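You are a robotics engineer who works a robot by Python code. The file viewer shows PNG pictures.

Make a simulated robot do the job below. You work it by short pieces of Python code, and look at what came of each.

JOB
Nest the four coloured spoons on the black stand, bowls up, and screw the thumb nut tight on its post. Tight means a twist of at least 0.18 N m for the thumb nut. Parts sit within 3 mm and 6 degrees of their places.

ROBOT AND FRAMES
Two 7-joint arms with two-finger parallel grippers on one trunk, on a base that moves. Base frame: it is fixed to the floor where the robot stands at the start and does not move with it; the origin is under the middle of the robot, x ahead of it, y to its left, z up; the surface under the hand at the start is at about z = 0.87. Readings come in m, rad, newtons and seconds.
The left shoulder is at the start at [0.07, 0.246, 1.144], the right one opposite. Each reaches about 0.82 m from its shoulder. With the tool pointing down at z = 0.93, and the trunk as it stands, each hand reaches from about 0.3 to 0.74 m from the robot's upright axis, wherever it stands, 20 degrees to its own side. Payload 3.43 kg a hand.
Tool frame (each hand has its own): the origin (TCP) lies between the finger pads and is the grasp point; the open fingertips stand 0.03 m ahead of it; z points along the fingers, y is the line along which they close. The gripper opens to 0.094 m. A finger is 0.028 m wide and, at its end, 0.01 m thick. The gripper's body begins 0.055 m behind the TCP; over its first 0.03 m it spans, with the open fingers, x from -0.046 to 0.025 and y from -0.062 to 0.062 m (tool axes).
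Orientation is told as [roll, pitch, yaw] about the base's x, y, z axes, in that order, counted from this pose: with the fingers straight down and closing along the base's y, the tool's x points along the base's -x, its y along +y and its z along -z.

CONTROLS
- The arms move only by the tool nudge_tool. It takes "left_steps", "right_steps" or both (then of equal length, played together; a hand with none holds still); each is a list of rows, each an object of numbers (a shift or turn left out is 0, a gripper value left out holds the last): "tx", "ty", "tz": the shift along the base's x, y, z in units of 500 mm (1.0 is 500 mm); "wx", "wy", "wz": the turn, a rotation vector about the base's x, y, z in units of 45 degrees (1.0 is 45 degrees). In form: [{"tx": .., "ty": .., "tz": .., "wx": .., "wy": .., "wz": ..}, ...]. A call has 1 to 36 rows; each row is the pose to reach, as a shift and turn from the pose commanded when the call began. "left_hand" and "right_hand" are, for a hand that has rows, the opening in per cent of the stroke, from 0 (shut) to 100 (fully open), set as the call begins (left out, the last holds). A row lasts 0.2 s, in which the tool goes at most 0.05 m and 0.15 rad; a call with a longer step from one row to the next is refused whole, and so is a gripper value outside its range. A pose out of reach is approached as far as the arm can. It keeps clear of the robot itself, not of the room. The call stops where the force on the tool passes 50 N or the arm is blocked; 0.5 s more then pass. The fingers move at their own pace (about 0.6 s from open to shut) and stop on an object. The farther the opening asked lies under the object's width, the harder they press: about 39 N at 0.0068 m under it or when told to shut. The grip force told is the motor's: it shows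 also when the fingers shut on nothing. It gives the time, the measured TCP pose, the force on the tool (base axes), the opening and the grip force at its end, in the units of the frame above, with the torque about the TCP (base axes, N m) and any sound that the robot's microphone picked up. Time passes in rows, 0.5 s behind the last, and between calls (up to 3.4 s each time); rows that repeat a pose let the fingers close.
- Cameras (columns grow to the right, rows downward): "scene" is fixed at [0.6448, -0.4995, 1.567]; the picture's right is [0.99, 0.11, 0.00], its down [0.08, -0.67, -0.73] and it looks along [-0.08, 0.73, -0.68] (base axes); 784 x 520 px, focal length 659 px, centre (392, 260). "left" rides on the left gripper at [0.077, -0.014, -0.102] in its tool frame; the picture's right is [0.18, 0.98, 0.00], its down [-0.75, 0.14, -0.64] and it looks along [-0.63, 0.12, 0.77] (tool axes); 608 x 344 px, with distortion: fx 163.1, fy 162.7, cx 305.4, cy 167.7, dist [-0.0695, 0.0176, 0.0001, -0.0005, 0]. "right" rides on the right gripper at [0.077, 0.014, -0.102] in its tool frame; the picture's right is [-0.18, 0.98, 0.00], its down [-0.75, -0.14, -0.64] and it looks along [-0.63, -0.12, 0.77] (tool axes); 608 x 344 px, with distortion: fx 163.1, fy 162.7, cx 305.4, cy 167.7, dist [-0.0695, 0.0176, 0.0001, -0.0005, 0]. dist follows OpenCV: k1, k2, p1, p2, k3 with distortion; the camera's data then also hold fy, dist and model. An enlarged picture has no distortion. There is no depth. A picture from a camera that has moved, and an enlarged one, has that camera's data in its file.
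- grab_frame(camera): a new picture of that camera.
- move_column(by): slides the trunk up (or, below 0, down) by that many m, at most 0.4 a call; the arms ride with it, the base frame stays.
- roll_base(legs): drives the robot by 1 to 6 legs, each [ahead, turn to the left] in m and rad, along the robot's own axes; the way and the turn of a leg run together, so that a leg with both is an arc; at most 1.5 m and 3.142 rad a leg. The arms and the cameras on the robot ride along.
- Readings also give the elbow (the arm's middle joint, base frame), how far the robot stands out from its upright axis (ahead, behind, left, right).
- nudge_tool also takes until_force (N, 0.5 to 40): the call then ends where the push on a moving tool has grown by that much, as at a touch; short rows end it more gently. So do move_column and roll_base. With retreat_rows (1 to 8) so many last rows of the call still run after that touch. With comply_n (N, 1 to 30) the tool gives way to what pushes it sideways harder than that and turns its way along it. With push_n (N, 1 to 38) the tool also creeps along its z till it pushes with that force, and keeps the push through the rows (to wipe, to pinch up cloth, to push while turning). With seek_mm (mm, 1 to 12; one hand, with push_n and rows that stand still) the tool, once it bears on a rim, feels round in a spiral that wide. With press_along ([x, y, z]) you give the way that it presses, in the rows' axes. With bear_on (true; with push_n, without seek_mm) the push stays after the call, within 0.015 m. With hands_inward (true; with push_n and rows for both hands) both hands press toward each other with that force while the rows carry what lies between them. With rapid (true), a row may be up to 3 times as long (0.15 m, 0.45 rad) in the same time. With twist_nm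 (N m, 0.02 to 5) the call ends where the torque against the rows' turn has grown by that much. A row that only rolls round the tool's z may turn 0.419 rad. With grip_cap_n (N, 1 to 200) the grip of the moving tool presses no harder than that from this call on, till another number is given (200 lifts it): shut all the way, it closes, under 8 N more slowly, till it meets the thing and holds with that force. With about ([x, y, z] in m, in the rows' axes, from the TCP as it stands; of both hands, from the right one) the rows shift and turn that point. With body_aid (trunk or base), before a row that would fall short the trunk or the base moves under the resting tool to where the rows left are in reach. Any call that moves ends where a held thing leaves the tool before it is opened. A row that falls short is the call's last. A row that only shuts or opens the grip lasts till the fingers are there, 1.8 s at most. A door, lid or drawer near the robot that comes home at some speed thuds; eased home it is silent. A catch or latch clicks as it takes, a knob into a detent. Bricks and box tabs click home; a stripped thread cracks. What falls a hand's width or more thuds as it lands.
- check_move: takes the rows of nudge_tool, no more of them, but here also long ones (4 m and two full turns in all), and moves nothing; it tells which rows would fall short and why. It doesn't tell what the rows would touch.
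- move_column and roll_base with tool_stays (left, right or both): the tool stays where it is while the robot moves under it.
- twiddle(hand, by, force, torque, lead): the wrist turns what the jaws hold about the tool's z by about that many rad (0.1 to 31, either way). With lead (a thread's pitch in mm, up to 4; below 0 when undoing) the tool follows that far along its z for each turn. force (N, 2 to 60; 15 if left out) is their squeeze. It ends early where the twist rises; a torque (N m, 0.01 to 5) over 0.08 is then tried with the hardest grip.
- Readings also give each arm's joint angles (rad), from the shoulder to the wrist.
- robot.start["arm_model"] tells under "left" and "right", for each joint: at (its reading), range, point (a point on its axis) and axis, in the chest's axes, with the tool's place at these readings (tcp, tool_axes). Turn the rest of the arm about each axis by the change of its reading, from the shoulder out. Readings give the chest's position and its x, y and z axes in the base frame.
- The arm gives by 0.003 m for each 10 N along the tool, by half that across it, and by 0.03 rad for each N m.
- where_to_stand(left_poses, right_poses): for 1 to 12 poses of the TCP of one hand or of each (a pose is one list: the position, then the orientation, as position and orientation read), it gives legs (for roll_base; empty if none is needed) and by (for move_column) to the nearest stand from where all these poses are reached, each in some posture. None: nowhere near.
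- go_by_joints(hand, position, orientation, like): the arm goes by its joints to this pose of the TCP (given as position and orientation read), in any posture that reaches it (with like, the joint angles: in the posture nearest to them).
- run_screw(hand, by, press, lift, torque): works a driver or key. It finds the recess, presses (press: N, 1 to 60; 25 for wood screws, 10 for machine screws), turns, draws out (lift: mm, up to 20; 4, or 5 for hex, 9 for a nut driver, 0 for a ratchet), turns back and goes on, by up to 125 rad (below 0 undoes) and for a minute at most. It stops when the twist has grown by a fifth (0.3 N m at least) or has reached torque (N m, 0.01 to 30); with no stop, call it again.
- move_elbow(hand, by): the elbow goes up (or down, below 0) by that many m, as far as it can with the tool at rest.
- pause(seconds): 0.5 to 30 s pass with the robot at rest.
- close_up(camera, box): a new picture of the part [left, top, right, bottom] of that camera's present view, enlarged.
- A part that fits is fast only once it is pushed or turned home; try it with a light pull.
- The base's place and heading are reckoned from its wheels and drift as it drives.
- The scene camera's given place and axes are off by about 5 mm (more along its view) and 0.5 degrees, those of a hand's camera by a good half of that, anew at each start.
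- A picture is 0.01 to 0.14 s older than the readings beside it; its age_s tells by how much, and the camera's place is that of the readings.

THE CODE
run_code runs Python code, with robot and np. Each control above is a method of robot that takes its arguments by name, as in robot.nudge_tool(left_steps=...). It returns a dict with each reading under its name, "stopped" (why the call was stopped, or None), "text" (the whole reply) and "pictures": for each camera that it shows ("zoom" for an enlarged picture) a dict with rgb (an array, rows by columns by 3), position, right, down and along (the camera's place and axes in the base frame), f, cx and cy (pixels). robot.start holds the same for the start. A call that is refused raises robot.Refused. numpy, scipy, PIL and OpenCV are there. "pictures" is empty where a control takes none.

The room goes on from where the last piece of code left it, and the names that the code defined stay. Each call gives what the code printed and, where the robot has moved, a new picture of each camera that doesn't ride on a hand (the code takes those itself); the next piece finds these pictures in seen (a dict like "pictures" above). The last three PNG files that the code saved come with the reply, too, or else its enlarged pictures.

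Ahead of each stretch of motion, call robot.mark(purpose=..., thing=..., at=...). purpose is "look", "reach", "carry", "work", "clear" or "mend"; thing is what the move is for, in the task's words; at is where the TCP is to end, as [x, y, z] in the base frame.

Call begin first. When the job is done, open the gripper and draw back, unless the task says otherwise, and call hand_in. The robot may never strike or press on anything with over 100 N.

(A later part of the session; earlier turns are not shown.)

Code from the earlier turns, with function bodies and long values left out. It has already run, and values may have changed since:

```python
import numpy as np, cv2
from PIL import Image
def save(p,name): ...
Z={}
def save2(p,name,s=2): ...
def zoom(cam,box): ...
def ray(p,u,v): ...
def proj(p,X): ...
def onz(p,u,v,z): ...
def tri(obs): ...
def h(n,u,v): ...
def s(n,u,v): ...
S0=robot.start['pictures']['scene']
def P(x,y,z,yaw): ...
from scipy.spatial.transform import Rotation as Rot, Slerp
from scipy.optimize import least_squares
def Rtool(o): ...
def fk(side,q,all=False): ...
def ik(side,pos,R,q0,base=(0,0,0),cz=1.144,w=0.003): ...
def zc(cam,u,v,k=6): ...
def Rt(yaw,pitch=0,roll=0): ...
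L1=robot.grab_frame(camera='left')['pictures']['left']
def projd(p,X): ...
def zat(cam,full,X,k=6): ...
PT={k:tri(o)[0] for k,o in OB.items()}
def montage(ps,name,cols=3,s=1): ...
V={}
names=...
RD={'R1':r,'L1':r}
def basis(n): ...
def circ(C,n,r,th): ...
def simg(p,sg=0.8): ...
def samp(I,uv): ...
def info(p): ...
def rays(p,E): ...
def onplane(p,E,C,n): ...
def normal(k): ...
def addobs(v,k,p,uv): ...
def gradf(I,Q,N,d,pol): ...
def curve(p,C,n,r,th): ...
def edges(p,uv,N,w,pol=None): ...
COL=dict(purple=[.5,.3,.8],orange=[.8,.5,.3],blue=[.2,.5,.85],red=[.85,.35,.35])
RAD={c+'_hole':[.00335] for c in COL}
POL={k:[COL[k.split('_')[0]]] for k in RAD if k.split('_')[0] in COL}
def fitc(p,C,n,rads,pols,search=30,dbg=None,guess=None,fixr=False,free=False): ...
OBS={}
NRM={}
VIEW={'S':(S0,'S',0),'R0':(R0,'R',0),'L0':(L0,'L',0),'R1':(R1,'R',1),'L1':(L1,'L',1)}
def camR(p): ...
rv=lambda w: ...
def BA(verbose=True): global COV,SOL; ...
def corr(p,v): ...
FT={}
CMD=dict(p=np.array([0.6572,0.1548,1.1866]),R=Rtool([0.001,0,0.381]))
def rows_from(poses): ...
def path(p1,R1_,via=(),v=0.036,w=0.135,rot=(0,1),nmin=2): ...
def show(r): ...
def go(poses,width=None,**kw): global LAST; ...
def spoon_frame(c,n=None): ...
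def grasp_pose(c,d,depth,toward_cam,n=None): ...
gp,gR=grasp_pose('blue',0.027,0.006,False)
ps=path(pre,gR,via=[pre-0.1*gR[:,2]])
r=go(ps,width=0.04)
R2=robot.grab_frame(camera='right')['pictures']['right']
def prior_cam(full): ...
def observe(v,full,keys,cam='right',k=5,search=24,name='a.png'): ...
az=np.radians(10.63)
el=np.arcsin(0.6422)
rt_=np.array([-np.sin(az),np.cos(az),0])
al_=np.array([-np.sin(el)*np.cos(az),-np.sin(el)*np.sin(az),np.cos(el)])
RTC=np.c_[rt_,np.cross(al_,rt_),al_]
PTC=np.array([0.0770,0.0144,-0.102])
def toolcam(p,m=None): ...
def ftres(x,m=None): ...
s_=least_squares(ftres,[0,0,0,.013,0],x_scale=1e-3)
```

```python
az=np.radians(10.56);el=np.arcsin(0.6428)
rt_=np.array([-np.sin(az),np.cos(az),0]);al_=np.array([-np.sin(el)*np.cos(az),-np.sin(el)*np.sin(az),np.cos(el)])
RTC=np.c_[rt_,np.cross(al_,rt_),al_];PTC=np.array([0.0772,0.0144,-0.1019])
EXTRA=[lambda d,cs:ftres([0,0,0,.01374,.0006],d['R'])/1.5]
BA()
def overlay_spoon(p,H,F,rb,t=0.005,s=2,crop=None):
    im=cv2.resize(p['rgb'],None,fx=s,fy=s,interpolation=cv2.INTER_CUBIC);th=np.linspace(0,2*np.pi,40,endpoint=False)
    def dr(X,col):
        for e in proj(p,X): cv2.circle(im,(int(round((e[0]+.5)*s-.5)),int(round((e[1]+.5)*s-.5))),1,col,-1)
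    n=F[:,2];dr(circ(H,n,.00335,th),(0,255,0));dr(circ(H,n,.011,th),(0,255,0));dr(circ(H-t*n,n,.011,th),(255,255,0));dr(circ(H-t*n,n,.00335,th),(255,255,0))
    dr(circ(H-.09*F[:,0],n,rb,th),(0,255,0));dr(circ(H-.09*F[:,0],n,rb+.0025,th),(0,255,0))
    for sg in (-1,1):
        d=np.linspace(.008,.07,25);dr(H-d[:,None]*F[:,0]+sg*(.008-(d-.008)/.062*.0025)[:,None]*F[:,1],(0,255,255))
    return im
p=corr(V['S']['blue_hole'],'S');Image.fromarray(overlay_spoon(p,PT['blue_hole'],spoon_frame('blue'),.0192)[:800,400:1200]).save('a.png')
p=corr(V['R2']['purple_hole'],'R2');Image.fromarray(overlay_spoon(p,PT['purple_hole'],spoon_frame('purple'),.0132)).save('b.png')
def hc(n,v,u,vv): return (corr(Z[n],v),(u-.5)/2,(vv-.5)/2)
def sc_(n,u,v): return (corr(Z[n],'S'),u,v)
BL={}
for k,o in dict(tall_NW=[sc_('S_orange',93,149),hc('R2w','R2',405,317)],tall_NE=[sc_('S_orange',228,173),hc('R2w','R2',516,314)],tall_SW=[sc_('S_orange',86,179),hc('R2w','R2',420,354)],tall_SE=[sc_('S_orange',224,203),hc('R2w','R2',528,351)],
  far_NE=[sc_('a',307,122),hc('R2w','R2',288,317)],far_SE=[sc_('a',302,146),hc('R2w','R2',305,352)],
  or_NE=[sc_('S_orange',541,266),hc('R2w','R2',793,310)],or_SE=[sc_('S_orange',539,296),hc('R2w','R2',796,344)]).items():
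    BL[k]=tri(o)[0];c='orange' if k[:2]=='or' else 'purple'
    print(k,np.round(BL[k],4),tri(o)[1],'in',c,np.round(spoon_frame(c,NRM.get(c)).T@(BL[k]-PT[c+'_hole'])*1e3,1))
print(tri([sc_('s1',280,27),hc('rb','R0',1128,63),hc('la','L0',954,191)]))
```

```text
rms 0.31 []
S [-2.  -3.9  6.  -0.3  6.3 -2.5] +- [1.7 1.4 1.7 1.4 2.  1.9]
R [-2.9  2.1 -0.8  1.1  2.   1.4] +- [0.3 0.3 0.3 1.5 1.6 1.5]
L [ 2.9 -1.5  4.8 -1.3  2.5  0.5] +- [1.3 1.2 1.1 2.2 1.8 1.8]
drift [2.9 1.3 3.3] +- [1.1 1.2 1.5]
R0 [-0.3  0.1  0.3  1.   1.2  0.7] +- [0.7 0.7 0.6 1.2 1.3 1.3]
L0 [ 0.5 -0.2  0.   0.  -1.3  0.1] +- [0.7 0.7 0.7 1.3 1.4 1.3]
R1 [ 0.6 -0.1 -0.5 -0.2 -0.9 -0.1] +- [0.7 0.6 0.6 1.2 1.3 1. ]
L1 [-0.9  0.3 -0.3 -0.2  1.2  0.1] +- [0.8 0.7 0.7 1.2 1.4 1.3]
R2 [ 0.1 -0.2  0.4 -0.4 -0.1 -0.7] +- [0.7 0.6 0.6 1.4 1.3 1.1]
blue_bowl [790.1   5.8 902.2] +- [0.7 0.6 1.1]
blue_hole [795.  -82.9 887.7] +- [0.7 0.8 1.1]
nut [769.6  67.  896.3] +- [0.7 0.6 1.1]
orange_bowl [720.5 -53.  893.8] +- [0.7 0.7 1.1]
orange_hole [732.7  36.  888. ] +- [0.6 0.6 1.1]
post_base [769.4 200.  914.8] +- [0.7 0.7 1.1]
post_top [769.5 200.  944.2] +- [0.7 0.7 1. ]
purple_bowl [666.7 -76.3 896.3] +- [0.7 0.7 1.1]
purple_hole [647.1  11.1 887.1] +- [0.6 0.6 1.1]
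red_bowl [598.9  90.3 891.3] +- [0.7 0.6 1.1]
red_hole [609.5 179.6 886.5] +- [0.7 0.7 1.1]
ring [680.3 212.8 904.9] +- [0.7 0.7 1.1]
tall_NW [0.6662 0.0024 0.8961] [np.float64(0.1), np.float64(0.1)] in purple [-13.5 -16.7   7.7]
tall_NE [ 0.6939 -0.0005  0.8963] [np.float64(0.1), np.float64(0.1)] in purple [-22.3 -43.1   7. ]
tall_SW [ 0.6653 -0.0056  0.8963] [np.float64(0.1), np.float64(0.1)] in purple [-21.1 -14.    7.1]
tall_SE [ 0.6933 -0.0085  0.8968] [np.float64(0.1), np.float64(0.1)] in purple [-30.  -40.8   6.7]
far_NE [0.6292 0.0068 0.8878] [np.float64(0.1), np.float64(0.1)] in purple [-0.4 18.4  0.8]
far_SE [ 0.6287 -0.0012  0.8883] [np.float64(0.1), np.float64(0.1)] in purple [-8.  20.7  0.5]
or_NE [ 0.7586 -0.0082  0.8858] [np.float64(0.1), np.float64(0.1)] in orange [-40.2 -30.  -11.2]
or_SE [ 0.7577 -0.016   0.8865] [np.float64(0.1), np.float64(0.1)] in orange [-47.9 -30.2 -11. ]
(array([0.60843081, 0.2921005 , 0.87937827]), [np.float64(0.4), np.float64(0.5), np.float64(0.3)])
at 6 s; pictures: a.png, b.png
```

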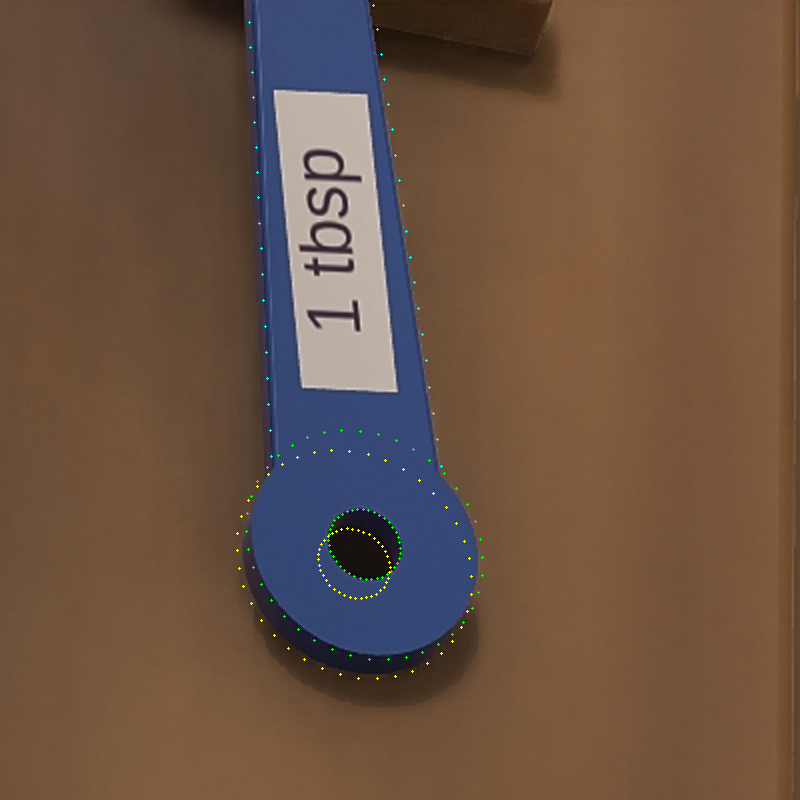

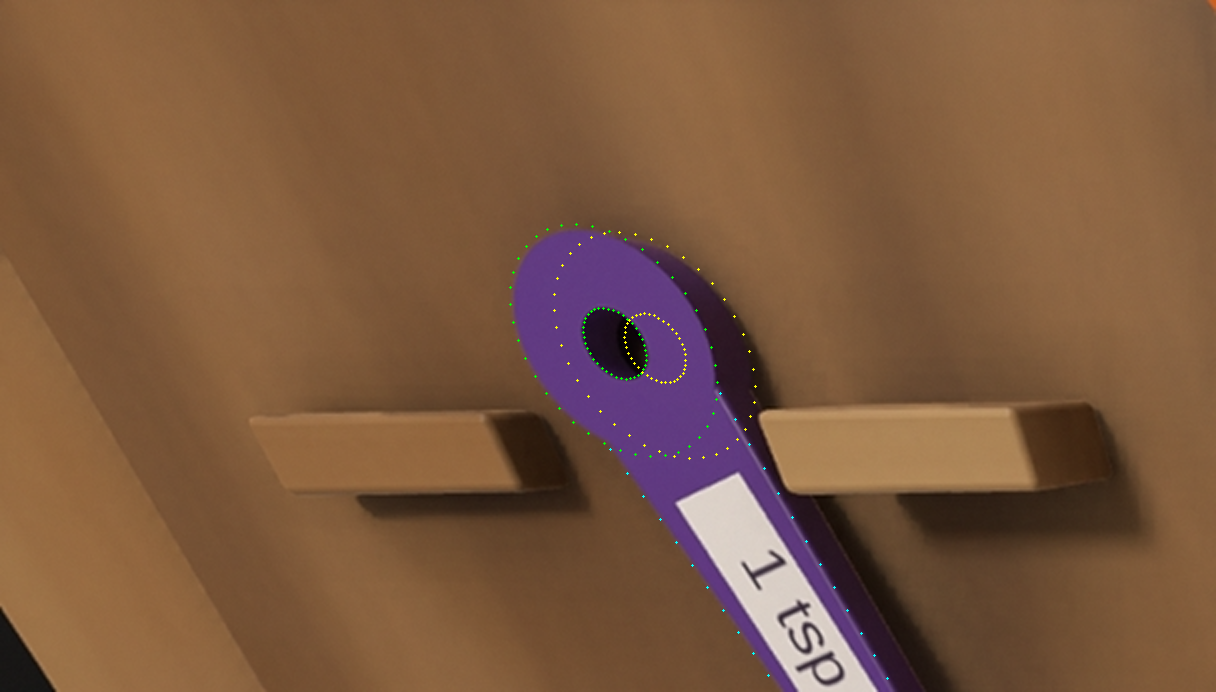

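```python
def tool_from_cam(o,R):
    m=SOL['R'];Rt_=R@(RTC@rv(m[3:])).T;return o-Rt_@(PTC+RTC@m[:3]),Rt_
tp,tR=tool_from_cam(*SOL['cams']['R2']);print((tp-CMD['p'])*1e3,Rot.from_matrix(tR@CMD['R'].T).as_rotvec()*1e3)
CMD['p']=0.65*tp+0.35*np.array(LAST['right_position'])
gp,gR=grasp_pose('blue',0.028,0.0065,False)
r=go(path(gp,gR,v=0.018),width=0.034)
R3=robot.grab_frame(camera='right')['pictures']['right'];RD['R3']=r
observe('R3',R3,names[:6],k=4);BA(False)
tp,tR=tool_from_cam(*SOL['cams']['R3']);print((tp-CMD['p'])*1e3,Rot.from_matrix(tR@CMD['R'].T).as_rotvec()*1e3)
print('hole in tool',tR.T@(PT['blue_hole']-tp)*1e3,'bowl',tR.T@(PT['blue_bowl']-tp)*1e3)
save2(zc('right',305,120,2.5),'b.png')
```

```text
[ 0.89967239 -0.37297096 -0.64875425] [ 1.97207957 -1.4146946  -0.86654167]
t 7.5 stopped: None | pos [0.794, -0.0576, 0.914] ori [0.0, 0.161, -1.517] F [1.1, -0.3, 0.0] T [-0.01, 0.0, 0.01] w 0.0342 g 0.1
   meas-cmd mm [ 0.3  1.5 -1.4] mrad [-0.8 -0.  -1.4] q [2.189, 0.922, 0.63, 1.676, 1.717, 1.197, -1.129] elbow [0.58, -0.3076, 1.2333] chest z 1.1435
    ["right joints allow a turn about the tool's z of: [4.538, -1.745]"]
R3 purple_hole [-0.2 -0.2  0. ] [-0.009  0.096  0.995] [3.39] 1.0
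R3 purple_bowl [-0.2 -0.2  0. ] [0.007 0.107 0.994] [13.17] 1.0
R3 orange_hole [-0.1 -0.3  0. ] [-0.199  0.085  0.976] [3.41] 1.0
R3 orange_bowl [-0.  -0.2  0. ] [-0.189  0.091  0.978] [10.42] 1.0
R3 blue_hole [-0.3 -0.3 -0. ] [-0.01  -0.155  0.988] [3.35] 1.0
R3 blue_bowl [-0.1 -0.5 -0.1] [-0.007 -0.158  0.987] [19.11] 1.0
rms 0.32 []
[ 0.09975109  0.96502475 -0.91041579] [ 1.39039123  0.95605314 -2.73717337]
hole in tool [-29.03825417  -0.13420277  22.51299754] bowl [61.04200397 -0.34743068 22.61983323]
at 8 s; pictures: scene, a.png, b.png
```

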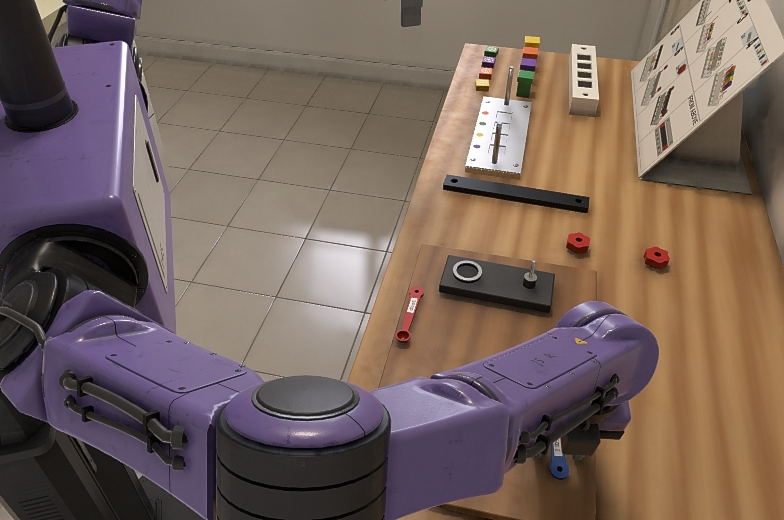

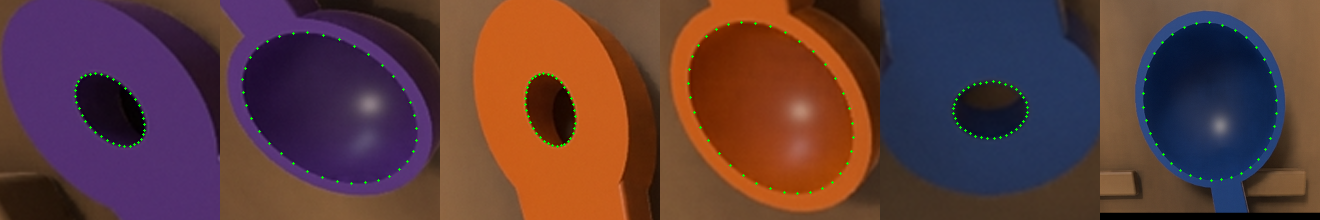

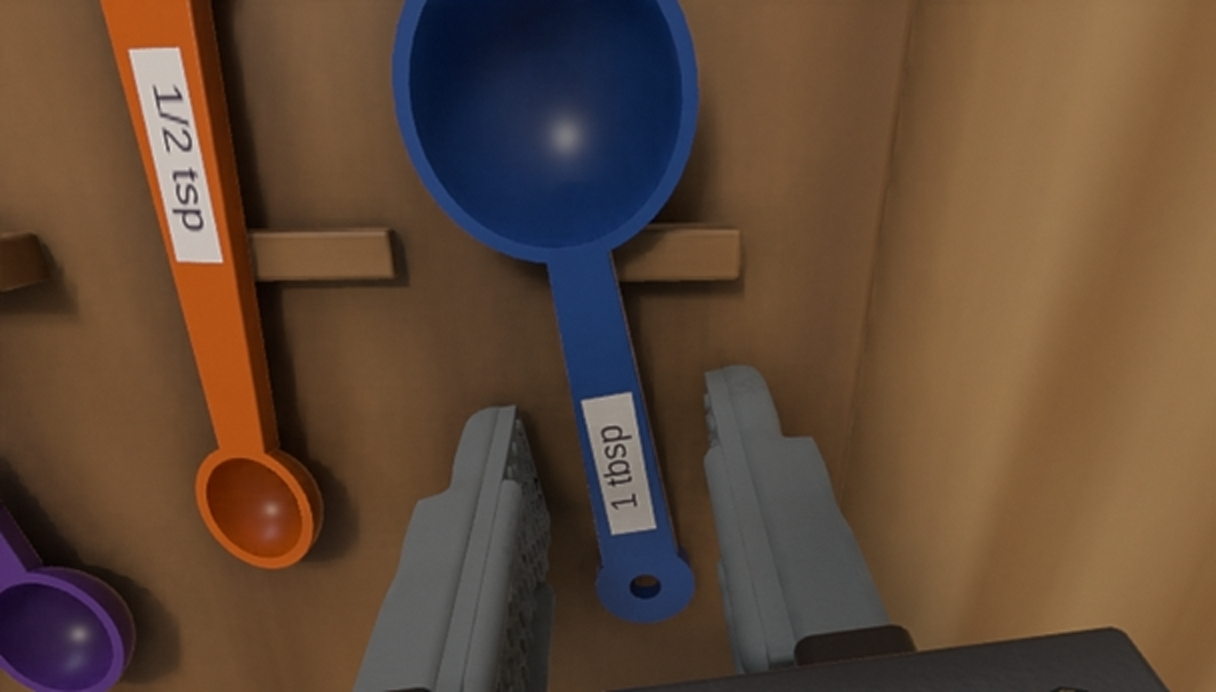

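```python
def hold(n=1): return [(CMD['p'].copy(),CMD['R'].copy())]*n
CMD['p'],CMD['R']=tp,tR
r=go(hold(1),width=0,grip_cap_n=25)
R4=robot.grab_frame(camera='right')['pictures']['right'];RD['R4']=r
H4=[zc('right',300,110,2),zc('right',308,150,6)]
save2(H4[0],'a.png');save2(H4[1],'b.png')
```

```text
t 8.8 stopped: None | pos [0.7944, -0.0578, 0.9142] ori [0.0, 0.161, -1.517] F [-0.7, -0.1, -0.2] T [0.0, 0.01, -0.03] w 0.0138 g 23.6
   meas-cmd mm [ 0.6  0.4 -0.3] mrad [-2.2 -1.   1.3] q [2.189, 0.922, 0.63, 1.674, 1.717, 1.197, -1.131] elbow [0.58, -0.3076, 1.2333] chest z 1.1435
    ['right_mean force: [0.19, 0.27, 0.05]', "right joints allow a turn about the tool's z of: [4.538, -1.745]"]
at 9 s; pictures: scene, a.png, b.png
```

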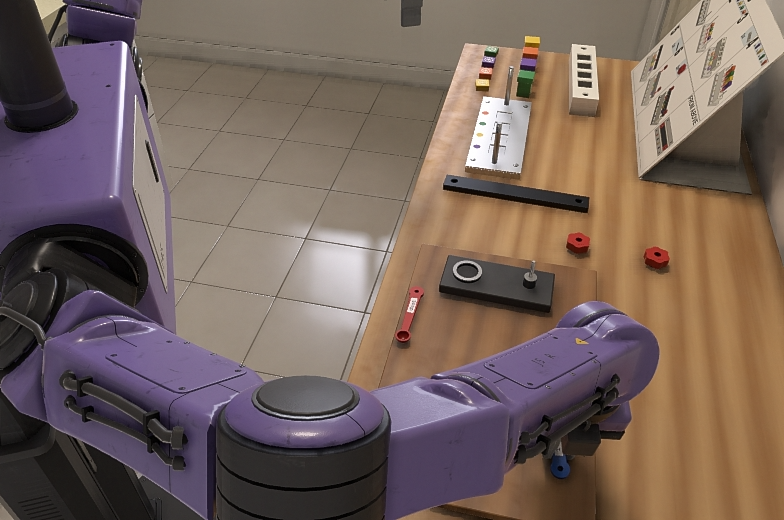

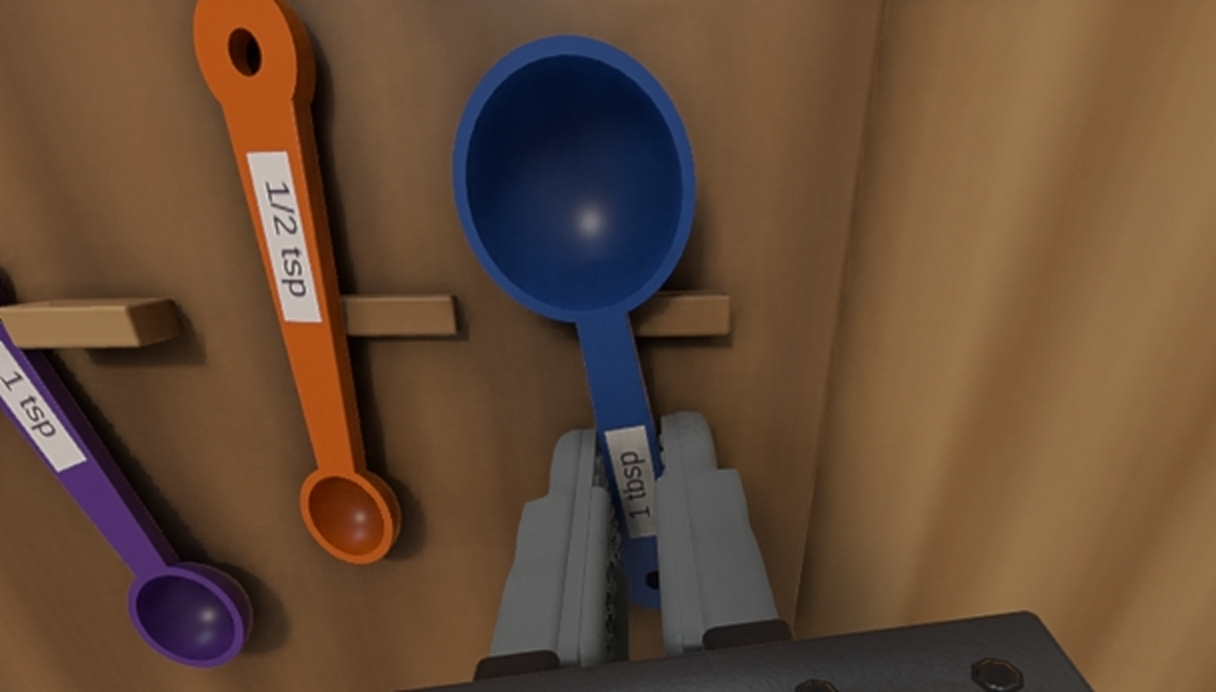

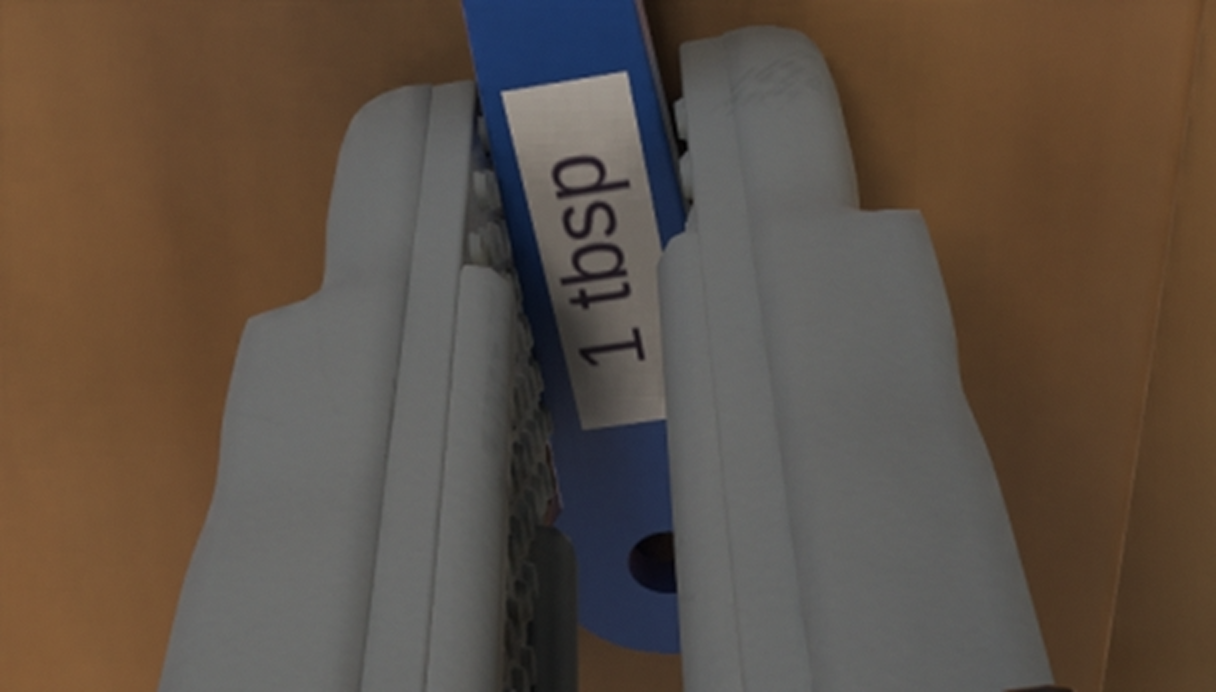

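```python
def stand_frame():
    e=PT['post_base']-PT['ring'];e[2]=0;e/=np.linalg.norm(e);return np.c_[e,np.cross([0,0,1],e),[0,0,1]]
INH=dict(H=tR.T@(PT['blue_hole']-tp),F=tR.T@spoon_frame('blue'))
def place_pose(ztop):
    R_=stand_frame()@INH['F'].T;return np.r_[PT['post_top'][:2],ztop]-R_@INH['H'],R_
up=np.array([0,0,1.])
pp,pR=place_pose(PT['post_top'][2]+0.005+0.008)
ps=path(pp,pR,via=[CMD['p']+0.12*up,pp+0.06*up],rot=(0.08,0.85),v=0.032)
for p_,R_ in ps: print(np.round(p_,3),'hole',np.round(p_+R_@INH['H'],3),'bowl',np.round(p_+R_@(INH['H']-.09*INH['F'][:,0]),3))
robot.mark(purpose='carry',thing='blue spoon',at=place_pose(PT['post_base'][2]+.005)[0].tolist())
r=go(ps)
R5=robot.grab_frame(camera='right')['pictures']['right'];RD['R5']=r
L5=robot.grab_frame(camera='left')['pictures']['left']
H5=dict(w=zc('right',300,100,1.8),h=zc('right',308,150,6),s=zat('scene',corr(S0,'S'),PT['post_top']-[.02,0,0]),l=zat('left',corr(L1,'L1'),PT['post_top']))
save2(H5['w'],'a.png');save(H5['s'],'b.png');save2(H5['l'],'c.png')
```

```text
[ 0.794 -0.057  0.928] hole [ 0.795 -0.082  0.901] bowl [0.79  0.007 0.916]
[ 0.792 -0.049  0.951] hole [ 0.793 -0.074  0.924] bowl [0.788 0.015 0.939]
[ 0.788 -0.029  0.975] hole [ 0.792 -0.054  0.948] bowl [0.778 0.034 0.962]
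[ 0.784 -0.008  0.989] hole [ 0.791 -0.033  0.963] bowl [0.766 0.053 0.975]
[0.78  0.011 0.999] hole [ 0.791 -0.013  0.973] bowl [0.755 0.069 0.984]
[0.776 0.03  1.005] hole [0.79  0.007 0.98 ] bowl [0.744 0.084 0.989]
[0.772 0.049 1.01 ] hole [0.789 0.028 0.985] bowl [0.734 0.098 0.993]
[0.768 0.067 1.014] hole [0.788 0.049 0.989] bowl [0.724 0.111 0.996]
[0.765 0.087 1.016] hole [0.787 0.07  0.992] bowl [0.715 0.124 0.997]
[0.761 0.107 1.017] hole [0.785 0.093 0.993] bowl [0.707 0.137 0.997]
[0.756 0.128 1.017] hole [0.783 0.117 0.993] bowl [0.699 0.151 0.996]
[0.751 0.151 1.014] hole [0.779 0.144 0.991] bowl [0.692 0.167 0.992]
[0.746 0.18  1.006] hole [0.774 0.175 0.984] bowl [0.685 0.189 0.984]
[0.742 0.2   0.992] hole [0.77  0.196 0.97 ] bowl [0.681 0.208 0.97 ]
[0.741 0.204 0.98 ] hole [0.77  0.2   0.957] bowl [0.68  0.213 0.957]
t 12.4 stopped: None | pos [0.7394, 0.2038, 0.9805] ori [0.005, 0.0, -0.147] F [-0.4, 0.2, -0.7] T [0.01, -0.02, 0.03] w 0.0138 g 23.6
   meas-cmd mm [-1.4 -0.5  0.9] mrad [ 5.3 -2.  -1.4] q [2.019, 0.171, 0.944, 1.23, 1.765, 1.501, -2.234] elbow [0.5996, -0.0919, 1.2566] chest z 1.144
    ["right joints allow a turn about the tool's z of: [5.585, -0.698]"]
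at 12 s; pictures: scene, a.png, b.png, c.png
```

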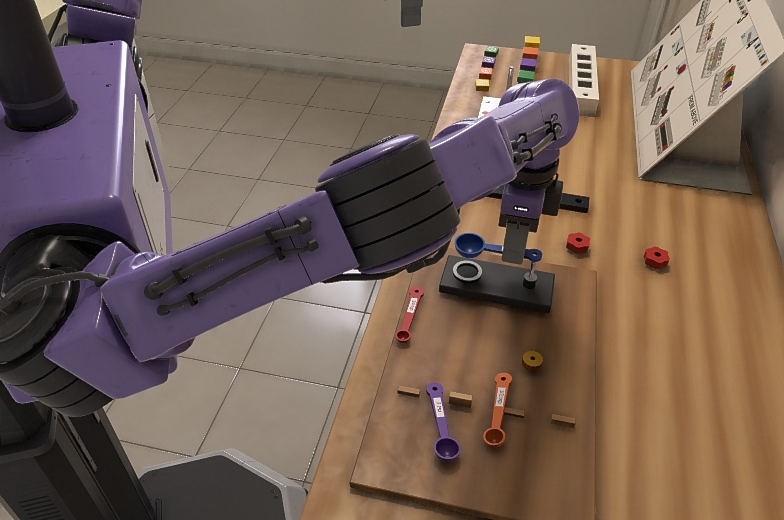

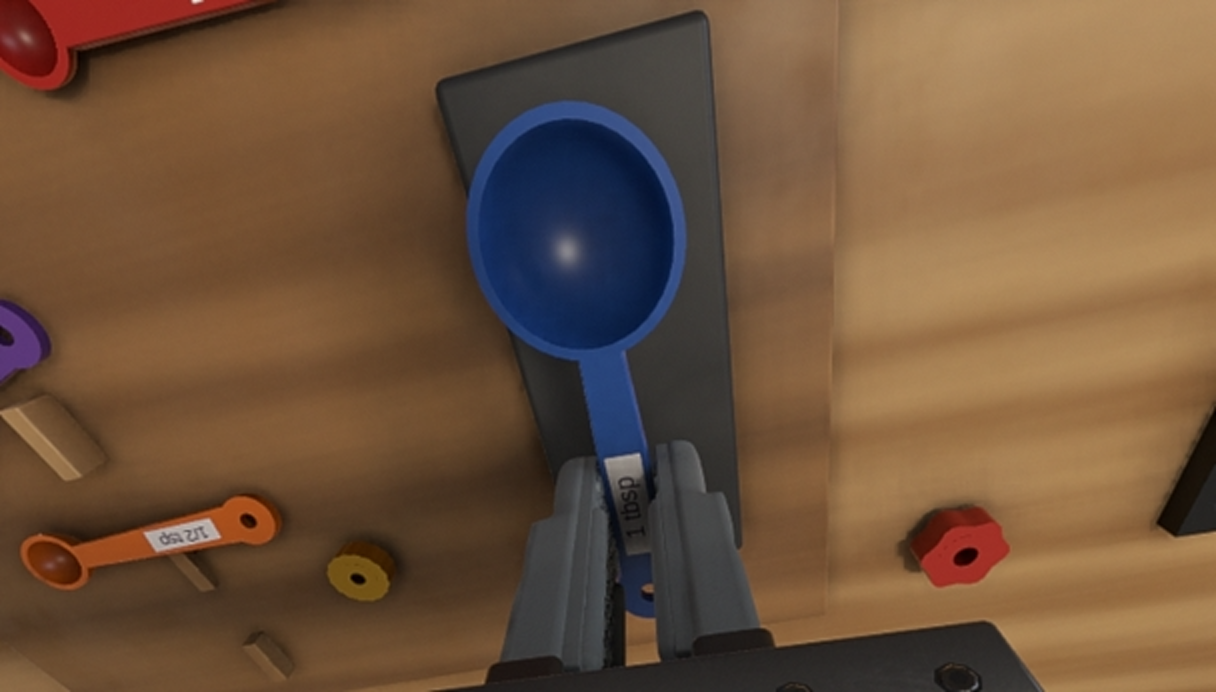

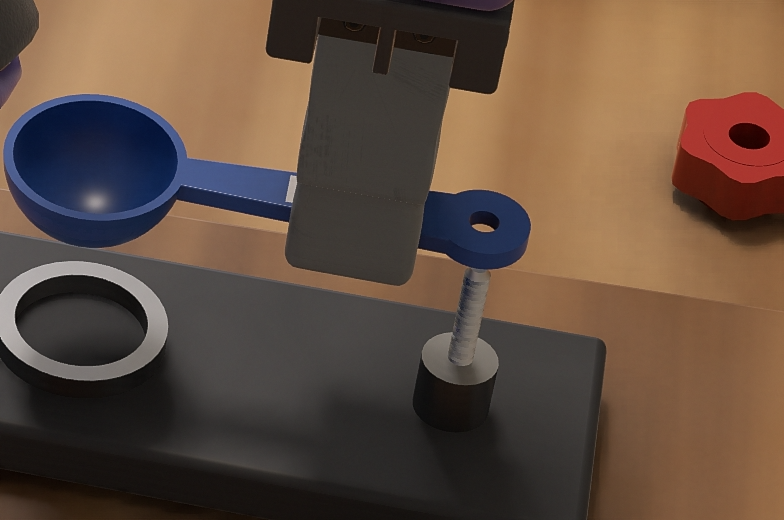

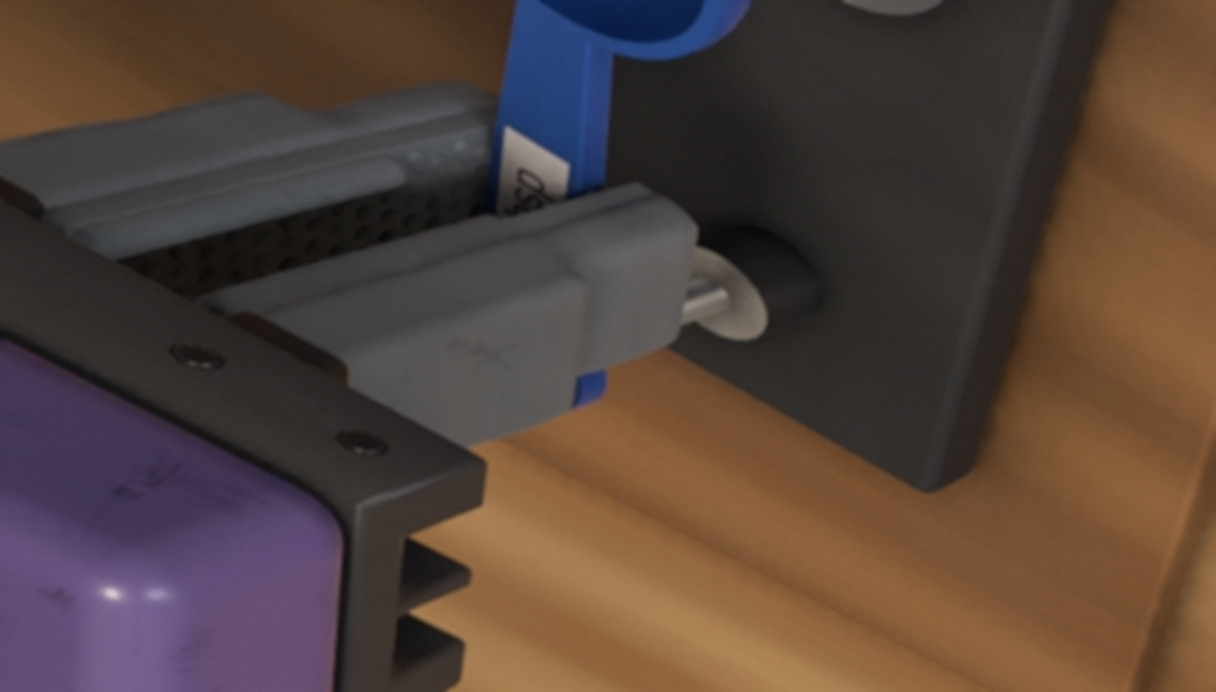

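```python
Sc=lambda p:corr(p,'S')
PT['knob1']=onz(Sc(S0),579,240,0.887);PT['knob2']=onz(Sc(S0),658,254,0.887)
for k in ('knob1','knob2'):
    RAD[k]=[.005];POL[k]=[COL['red']]
    p=V['S'][k]=zat('scene',Sc(S0),PT[k]);f=fitc(Sc(p),PT[k],up,RAD[k],POL[k]);addobs('S',k,p,f['uv']);print(f['r'],f['inl']);PT[k]=f['C']
def newpt(key,like,X): PT[key]=np.array(X);RAD[key]=RAD[like];POL[key]=POL[like]
def obs1(v,cam,key,n=up,k=6,search=12,dbg=None,fixr=False,free=False,mininl=.4):
    p=zat(cam,corr(VIEW[v][0],v),PT[key],k)
    if p is None: print(v,key,'out');return
    f=fitc(corr(p,v),PT[key],n,RAD[key],POL[key],search=search,dbg=dbg,fixr=fixr,free=free)
    if f is None: print(v,key,'none');return
    print(v,key,np.round((f['C']-PT[key])*1e3,1),np.round(f['n'],3),np.round(f['r']*1e3,2),round(f['inl'],2))
    if f['inl']>mininl: addobs(v,key,p,f['uv'])
    return f
observe('R5',R5,['purple_hole','orange_hole','orange_bowl','red_hole','red_bowl','nut','knob1','knob2'])
observe('L5',L5,['orange_hole','red_hole','nut','knob1','ring'],cam='left',k=6,name='b.png')
newpt('h5','blue_hole',CMD['p']+CMD['R']@INH['H']);newpt('b5','blue_bowl',CMD['p']+CMD['R']@(INH['H']-.09*INH['F'][:,0]))
dbg=[]
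obs1('S','scene','h5',dbg=dbg);obs1('S','scene','b5',dbg=dbg,free=True);obs1('R5','right','h5',dbg=dbg,fixr=True);obs1('R5','right','b5',k=4,dbg=dbg,free=True);obs1('L5','left','b5',dbg=dbg,free=True)
montage(dbg,'c.png',cols=5)
BA(False)
for k in ('h5','b5','post_top','post_base','ring'): print(k,np.round(PT[k]*1e3,2))
tp,tR=tool_from_cam(*SOL['cams']['R5']);print((tp-CMD['p'])*1e3,Rot.from_matrix(tR@CMD['R'].T).as_rotvec()*1e3)
print('hole in tool',tR.T@(PT['h5']-tp)*1e3,'bowl',tR.T@(PT['b5']-tp)*1e3)
```

```text
[0.00526306] 0.9722222222222222
[0.00527025] 0.9722222222222222
R5 purple_hole [-1.6  1.4 -0.2] [0.017 0.106 0.994] [3.37] 1.0
R5 orange_hole [-1.9  1.2 -0.5] [-0.183  0.095  0.978] [3.34] 1.0
R5 orange_bowl [-1.7  1.7 -0.5] [-0.196  0.091  0.976] [10.4] 1.0
R5 red_bowl [-1.6  1.1 -0. ] [-0.     0.057  0.998] [8.28] 0.83
R5 nut [-2.5  1.9  0. ] [0. 0. 1.] [3.19] 1.0
R5 knob1 [-3.4  0.5  0. ] [0. 0. 1.] [5.19] 1.0
knob2 none
L5 orange_hole [-3.4 -2.6 -0.8] [ 0.26  -0.057  0.964] [4.31] 0.35
L5 red_hole [-3.3 -1.4 -0.1] [ 0.366 -0.506  0.781] [4.8] 0.38
L5 nut [-5.7 -3.4  0. ] [0. 0. 1.] [2.9] 0.36
L5 knob1 [  7.2 -10.1   0. ] [0. 0. 1.] [4.98] 1.0
L5 ring [  4.6 -11.6   0. ] [0. 0. 1.] [16.09 21.69] 0.95
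S h5 [-0.7  1.9  0. ] [0. 0. 1.] [3.27] 0.74
S b5 [-1.3  0.7  0. ] [-0.009 -0.043  0.999] [19.14] 0.94
R5 h5 [-2.1 -0.2  0. ] [0. 0. 1.] [3.35] 0.43
R5 b5 [-3.4 -0.9 -0. ] [-0.018 -0.041  0.999] [19.26] 1.0
L5 b5 [ 3.3 -8.   0.1] [-0.54  -0.063  0.839] [17.93] 0.29
code14:66: RuntimeWarning: invalid value encountered in sqrt
  s_=least_squares(f,x0,x_scale=1e-3,loss='soft_l1',f_scale=3);d=unpack(s_.x);sd=unpack(np.sqrt(np.diag(np.linalg.inv(s_.jac.T@s_.jac))))
rms 0.31 []
h5 [767.76 198.64 960.19]
b5 [678.63 210.65 959.59]
post_top [768.94 199.41 944.89]
post_base [768.89 199.44 915.58]
ring [679.9  212.13 905.7 ]
[-1.40385613 -1.54734157  1.97763408] [ 3.79984661 -0.7331464  -1.8783629 ]
hole in tool [-28.63023083   0.05575968  21.38804055] bowl [61.2971053  -1.15851667 22.08181699]
at 12 s; pictures: a.png, b.png, c.png
```

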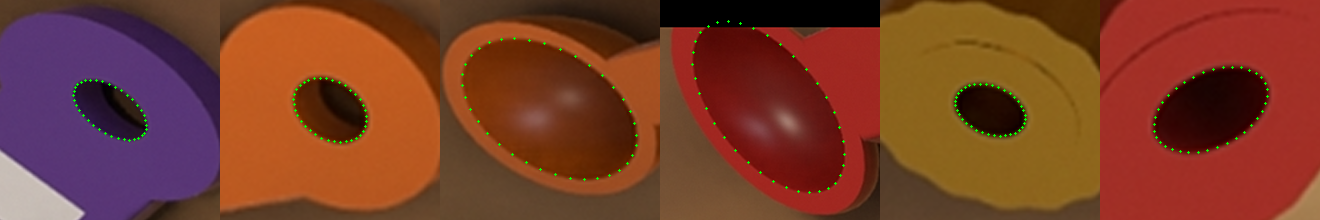

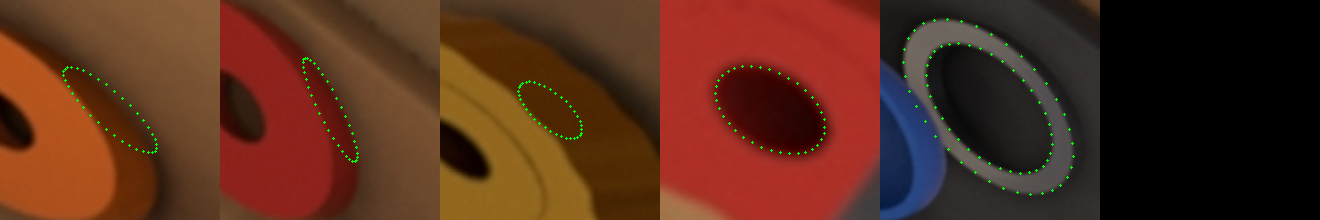

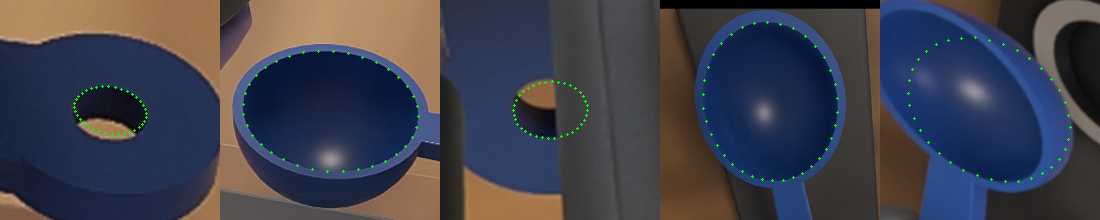

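```python
def prior_cam(full,m='R'):
    R=camR(full);m=SOL[m];return np.array(full['position'])+R@m[:3],R@rv(m[3:])
def observe(v,full,keys,cam='right',k=5,search=24,name='a.png',quiet=False):
    m=cam[0].upper();VIEW[v]=(full,m,1);SOL['cams'][v]=prior_cam(full,m);V.setdefault(v,{});dbg=[]
    for key in keys:
        p=zat(cam,corr(full,v),PT[key],k if key not in('blue_bowl','ring') else min(k,4));V[v][key]=p
        if p is None: continue
        f=fitc(corr(p,v),PT[key],NRM.get(key.split('_')[0],normal(key)),RAD[key],POL[key],search=search,free=key.endswith(('hole','bowl')),dbg=dbg)
        if f is None: print(key,'none');continue
        if not quiet or f['inl']<=.8: print(v,key,np.round((f['C']-PT[key])*1e3,1),np.round(f['n'],3),np.round(f['r']*1e3,2),round(f['inl'],2))
        if f['inl']>.6: addobs(v,key,p,f['uv'])
    if dbg and name: montage(dbg,name,cols=6)
for key in list(OBS):
    if key[0]=='L5' or key[1] in('knob2','h5','b5'): del OBS[key]
observe('L5',L5,['orange_hole','red_hole','nut','knob1','ring'],cam='left',k=6,name='b.png')
POL['h5']=[[-.55,0,.83]]
dbg=[];n5=np.array([-.008,-.042,1])
obs1('S','scene','h5',n5,dbg=dbg);obs1('S','scene','b5',n5,dbg=dbg,free=True);obs1('R5','right','h5',n5,dbg=dbg,fixr=True,search=4);obs1('R5','right','b5',n5,k=4,dbg=dbg,free=True);obs1('L5','left','b5',n5,dbg=dbg,free=True)
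montage(dbg,'c.png',cols=5)
BA(False)
for k in ('h5','b5','post_top','post_base','ring'): print(k,np.round(PT[k]*1e3,2))
tp,tR=tool_from_cam(*SOL['cams']['R5']);print((tp-CMD['p'])*1e3,Rot.from_matrix(tR@CMD['R'].T).as_rotvec()*1e3)
print('hole in tool',tR.T@(PT['h5']-tp)*1e3,'bowl',tR.T@(PT['b5']-tp)*1e3)
print({v:np.round(SOL[v]*1e3,1) for v in VIEW})
```

```text
L5 orange_hole [-0.  -1.9  0.2] [-0.144  0.098  0.985] [3.23] 1.0
L5 red_hole [-0.3 -1.3  0.1] [0.024 0.079 0.997] [3.29] 1.0
L5 nut [ 0.2 -2.   0. ] [0. 0. 1.] [2.97] 0.99
L5 knob1 [ 0.3 -1.4  0. ] [0. 0. 1.] [4.93] 1.0
L5 ring [-0.2 -1.3  0. ] [0. 0. 1.] [15.77 21.25] 0.94
S h5 [-0.2 -0.6 -0. ] [-0.008 -0.042  0.999] [3.48] 0.76
S b5 [ 0. -0. -0.] [-0.011 -0.044  0.999] [19.04] 0.97
R5 h5 [-0.3 -0.1 -0. ] [-0.008 -0.042  0.999] [3.35] 0.53
R5 b5 [ 0. -0. -0.] [-0.017 -0.044  0.999] [19.08] 1.0
L5 b5 [ 0.  -1.6 -0.1] [-0.009 -0.044  0.999] [19.08] 1.0
rms 0.32 []
h5 [767.73 199.19 958.6 ]
b5 [678.41 211.41 958.51]
post_top [768.98 200.21 943.56]
post_base [768.9  200.21 914.15]
ring [679.62 212.95 904.33]
[-1.64031634 -0.77559774  1.08250532] [ 4.6411075  -0.49402662 -1.49376333]
hole in tool [-28.8801448   -0.16546216  22.07096205] bowl [61.26503933 -1.16045127 22.28907722]
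{'S': array([-1.3, -3.9,  5.5, -0.2,  5.6, -2.8]), 'R0': array([-0.3,  0.2,  0.2,  1.1,  1.6,  0.8]), 'L0': array([ 0.5, -0.3,  0.2, -0.4, -1.5, -0. ]), 'R1': array([ 0. , -0.2, -0.4, -0.4, -0.2,  0.1]), 'L1': array([-1.2,  0.1, -0.2, -0.8,  1.1, -0.2]), 'R2': array([-0.1, -0.4,  0.1,  0. ,  0.4, -0.6]), 'R3': array([-0.2,  0.4, -0.2, -0.4, -0.6,  1.5]), 'R5': array([ 1.2, -0.4,  0.6, -0.4, -1.3, -1.7]), 'L5': array([ 0.2,  0.4, -0.3,  1. ,  0.6,  0.5])}
at 12 s; pictures: b.png, c.png
```

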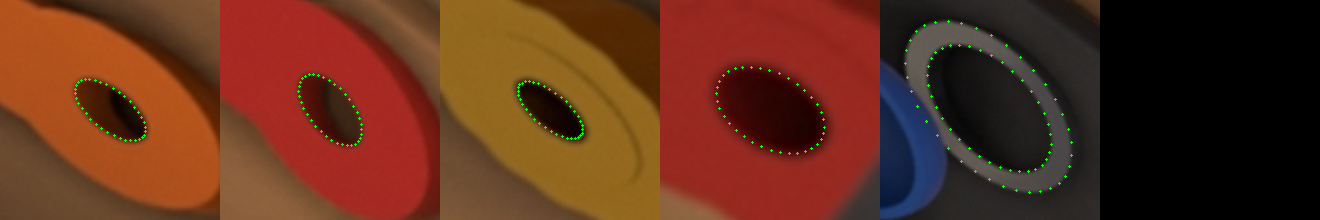

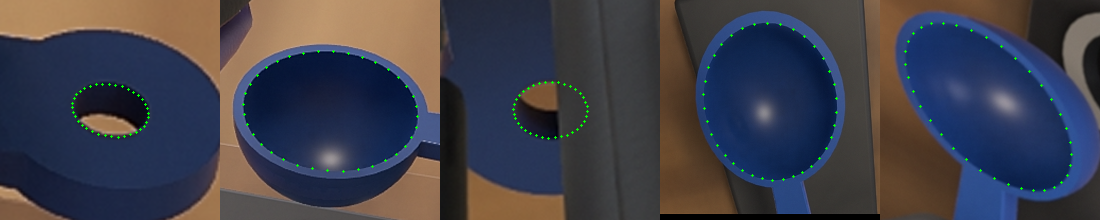

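```python
def frame_from(H,B,n):
    e=(H-B)/np.linalg.norm(H-B);n=np.array(n,float);n=n-e*(n@e);n/=np.linalg.norm(n);return np.c_[e,np.cross(n,e),n]
INH=dict(H=tR.T@(PT['h5']-tp),F=tR.T@frame_from(PT['h5'],PT['b5'],n5))
CMD['p'],CMD['R']=tp,tR
def withpose(p,o,R): q=dict(p);q.update(position=o,right=R[:,0],down=R[:,1],along=R[:,2]);return q
def locate(keys,cam='right',k=5):
    """camera pose from the known fixed marks"""
    full=robot.grab_frame(camera=cam)['pictures'][cam];o,R=prior_cam(full,cam[0].upper());ob=[]
    for key in keys:
        p=zat(cam,withpose(full,o,R),PT[key],k)
        if p is None: continue
        f=fitc(withpose(p,o,R),PT[key],NRM.get(key.split('_')[0],normal(key)),RAD[key],POL[key],search=21,free=key.endswith(('hole','bowl')))
        if f and f['inl']>.8: ob.append((key,p,f['uv']))
    def f(x): return np.concatenate([(proj(withpose(p,o+x[:3],rv(x[3:])@R),PT[key])-uv)/.4 for key,p,uv in ob]+[x/np.r_[[.0008]*3,[.0015]*3]])
    s_=least_squares(f,np.zeros(6),x_scale=1e-3);print(cam,'marks',[b[0] for b in ob],'rms',np.sqrt((s_.fun**2).mean()).round(2))
    return full,o+s_.x[:3],rv(s_.x[3:])@R
def measure_held(c,keys,left=False,name='a.png'):
    full,o,R=locate(keys);tp,tR=tool_from_cam(o,R);F=tR@INH['F'];H=tp+tR@INH['H'];B=H-.09*F[:,0]
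    cams=[('right',full,o,R),('scene',S0,*SOL['cams']['S'])]
    if left: cams.append(('left',*locate(keys,'left',6)))
    dbg=[];out=[];ns=[]
    for X,key,pol in((H,c+'_hole',HPOL[c]),(B,c+'_bowl',COL[c])):
        ob=[]
        for cam,fu,oo,RR in cams:
            p=zat(cam,withpose(fu,oo,RR),X,4 if(cam=='right' and key=='blue_bowl') else 6)
            if p is None: continue
            p=withpose(p,oo,RR);bowl=key.endswith('bowl')
            f=fitc(p,X,F[:,2],RAD[key],[pol],search=15 if bowl else 6,dbg=dbg,fixr=not bowl,free=bowl)
            if f is None: continue
            print(' ',cam,key,np.round((f['C']-X)*1e3,2),np.round(f['n'],3),round(f['inl'],2))
            if f['inl']>(.7 if bowl else .4):
                ob.append((p,*f['uv']))
                if bowl: ns.append(f['n'])
        if len(ob)>1: X,e=tri(ob);print('  tri',np.round(X*1e3,2),np.array(e))
        out.append(X)
    H,B=out;F=frame_from(H,B,np.mean(ns,0) if ns else F[:,2]);montage(dbg,name,cols=6)
    print('tool-cmd',np.round((tp-CMD['p'])*1e3,2),np.round(Rot.from_matrix(tR@CMD['R'].T).as_rotvec()*1e3,1))
    print('hole-posttop',np.round((H-PT['post_top'])*1e3,2),'bowl-ring',np.round((B-PT['ring'])*1e3,2),'n',np.round(F[:,2],3),'in tool',np.round(tR.T@(H-tp)*1e3,2))
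    return tp,tR,H,F
HPOL=dict(blue=[-.55,0,.83],purple=[0,-.5,.86],orange=[.85,.1,-.5],red=[.85,-.4,-.3])
pp,pR=place_pose(PT['post_top'][2]+0.005+0.0012)
r=go(path(pp,pR,v=0.01))
STATIC=['purple_hole','orange_hole','orange_bowl','red_hole','red_bowl','nut','knob1']
tp,tR,H,F=measure_held('blue',STATIC,True)
```

```text
t 13.5 stopped: None | pos [0.7414, 0.205, 0.971] ori [-0.04, -0.001, -0.146] F [0.0, 0.1, -0.5] T [0.0, -0.01, 0.0] w 0.0138 g 23.6
   meas-cmd mm [ 0.8 -0.6 -0.9] mrad [-1.9 -2.7  6.9] q [1.997, 0.124, 0.923, 1.173, 1.758, 1.541, -2.262] elbow [0.5982, -0.0778, 1.2485] chest z 1.144
    ["right joints allow a turn about the tool's z of: [5.585, -0.698]"]
right marks ['purple_hole', 'orange_hole', 'orange_bowl', 'nut', 'knob1'] rms 0.29
left marks ['orange_hole', 'red_hole', 'nut', 'knob1'] rms 0.31
  right blue_hole [-0.01  0.03 -0.  ] [-0.004  0.003  1.   ] 0.44
  scene blue_hole [-0.    0.19 -0.  ] [-0.004  0.003  1.   ] 0.74
  tri [769.62 200.16 949.37] [0. 0.]
  right blue_bowl [-0.19  0.01 -0.  ] [-0.018 -0.007  1.   ] 0.97
  scene blue_bowl [-0.16  0.03 -0.  ] [-0.006  0.003  1.   ] 0.94
  left blue_bowl [-0.07 -0.01 -0.  ] [-0.004 -0.     1.   ] 1.0
  tri [680.36 212.44 948.96] [0.  0.  0.1]
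tool-cmd [ 0.58 -0.17 -0.61] [-2.7 -3.6  4.5]
hole-posttop [ 0.64 -0.04  5.8 ] bowl-ring [ 0.74 -0.51 44.63] n [-0.005 -0.002  1.   ] in tool [-28.83  -0.12  21.97]
at 13 s; pictures: scene, a.png
```

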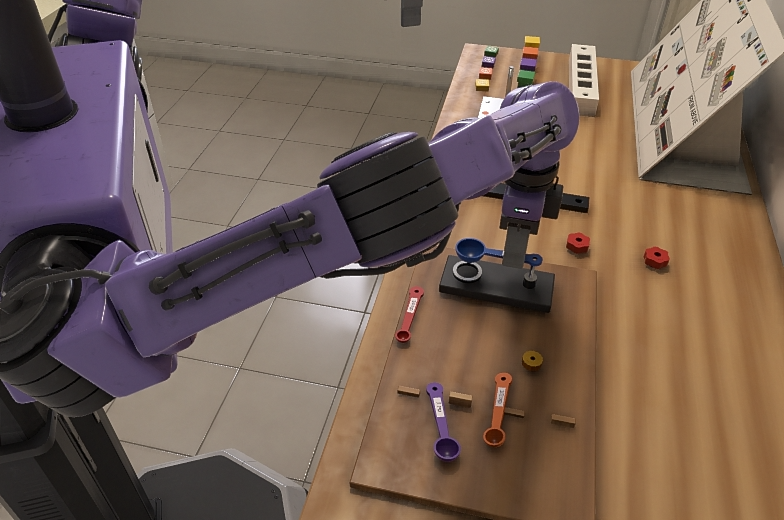

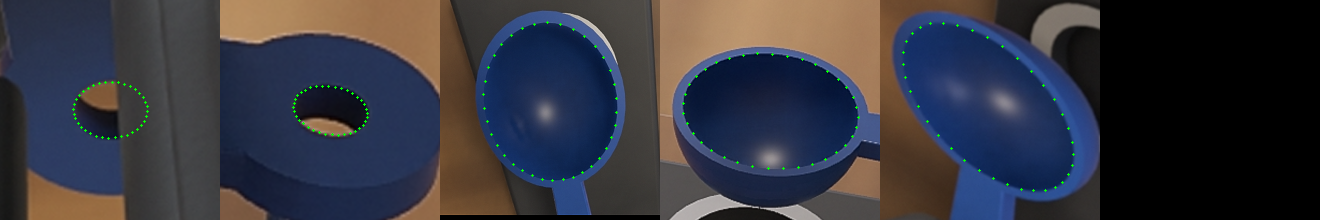

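```python
def insert_path(dxy,dz,step=0.004):
    zs=[0.0008,0.0025,0.005];n=max(1,int(np.ceil((dz-0.005)/step)))
    zs=[z for z in zs if z<dz-.0005]+list(np.linspace(min(0.005,dz),dz,n+1)[1:])
    return [(CMD['p']+np.r_[dxy,-z],CMD['R'].copy()) for z in zs]
INH=dict(H=tR.T@(H-tp),F=tR.T@F)
r=go(insert_path(0.8*(PT['post_top']-H)[:2],H[2]-(PT['post_base'][2]+0.0055)),until_force=4)
tp,tR,H,F=measure_held('blue',STATIC,True)
save(zat('scene',Sc(S0),PT['post_base']-[.045,0,0]),'b.png')
```

```text
t 16.1 stopped: None | pos [0.7418, 0.2067, 0.9421] ori [-0.042, -0.001, -0.149] F [-0.3, -0.9, -0.1] T [-0.02, -0.01, -0.01] w 0.0138 g 23.8
   meas-cmd mm [ 1.7  1.1 -0.1] mrad [-3.9 -2.4  3.9] q [1.958, 0.105, 0.888, 1.168, 1.782, 1.473, -2.234] elbow [0.597, -0.0686, 1.2362] chest z 1.1436
    ["right joints allow a turn about the tool's z of: [5.411, -0.698]"]
right marks ['purple_hole', 'orange_hole', 'orange_bowl', 'nut', 'knob1'] rms 0.6
left marks ['orange_hole', 'red_hole', 'nut', 'knob1'] rms 0.29
  scene blue_hole [ 0.1  -0.01  0.  ] [-0.004 -0.     1.   ] 0.49
  right blue_bowl [-0.14  0.03 -0.  ] [-0.019 -0.001  1.   ] 0.93
  scene blue_bowl [-0.15  0.49 -0.  ] [-0.007  0.006  1.   ] 0.92
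  left blue_bowl [-0.24  0.01 -0.  ] [-0.002  0.007  1.   ] 1.0
  tri [679.65 213.5  920.22] [0.1 0.1 0.1]
tool-cmd [0.53 0.75 0.06] [-4.3 -2.3  3.8]
hole-posttop [  0.05   0.85 -23.27] bowl-ring [ 0.04  0.55 15.89] n [-0.     0.002  1.   ] in tool [-28.83  -0.12  21.97]
at 16 s; pictures: scene, a.png, b.png
```

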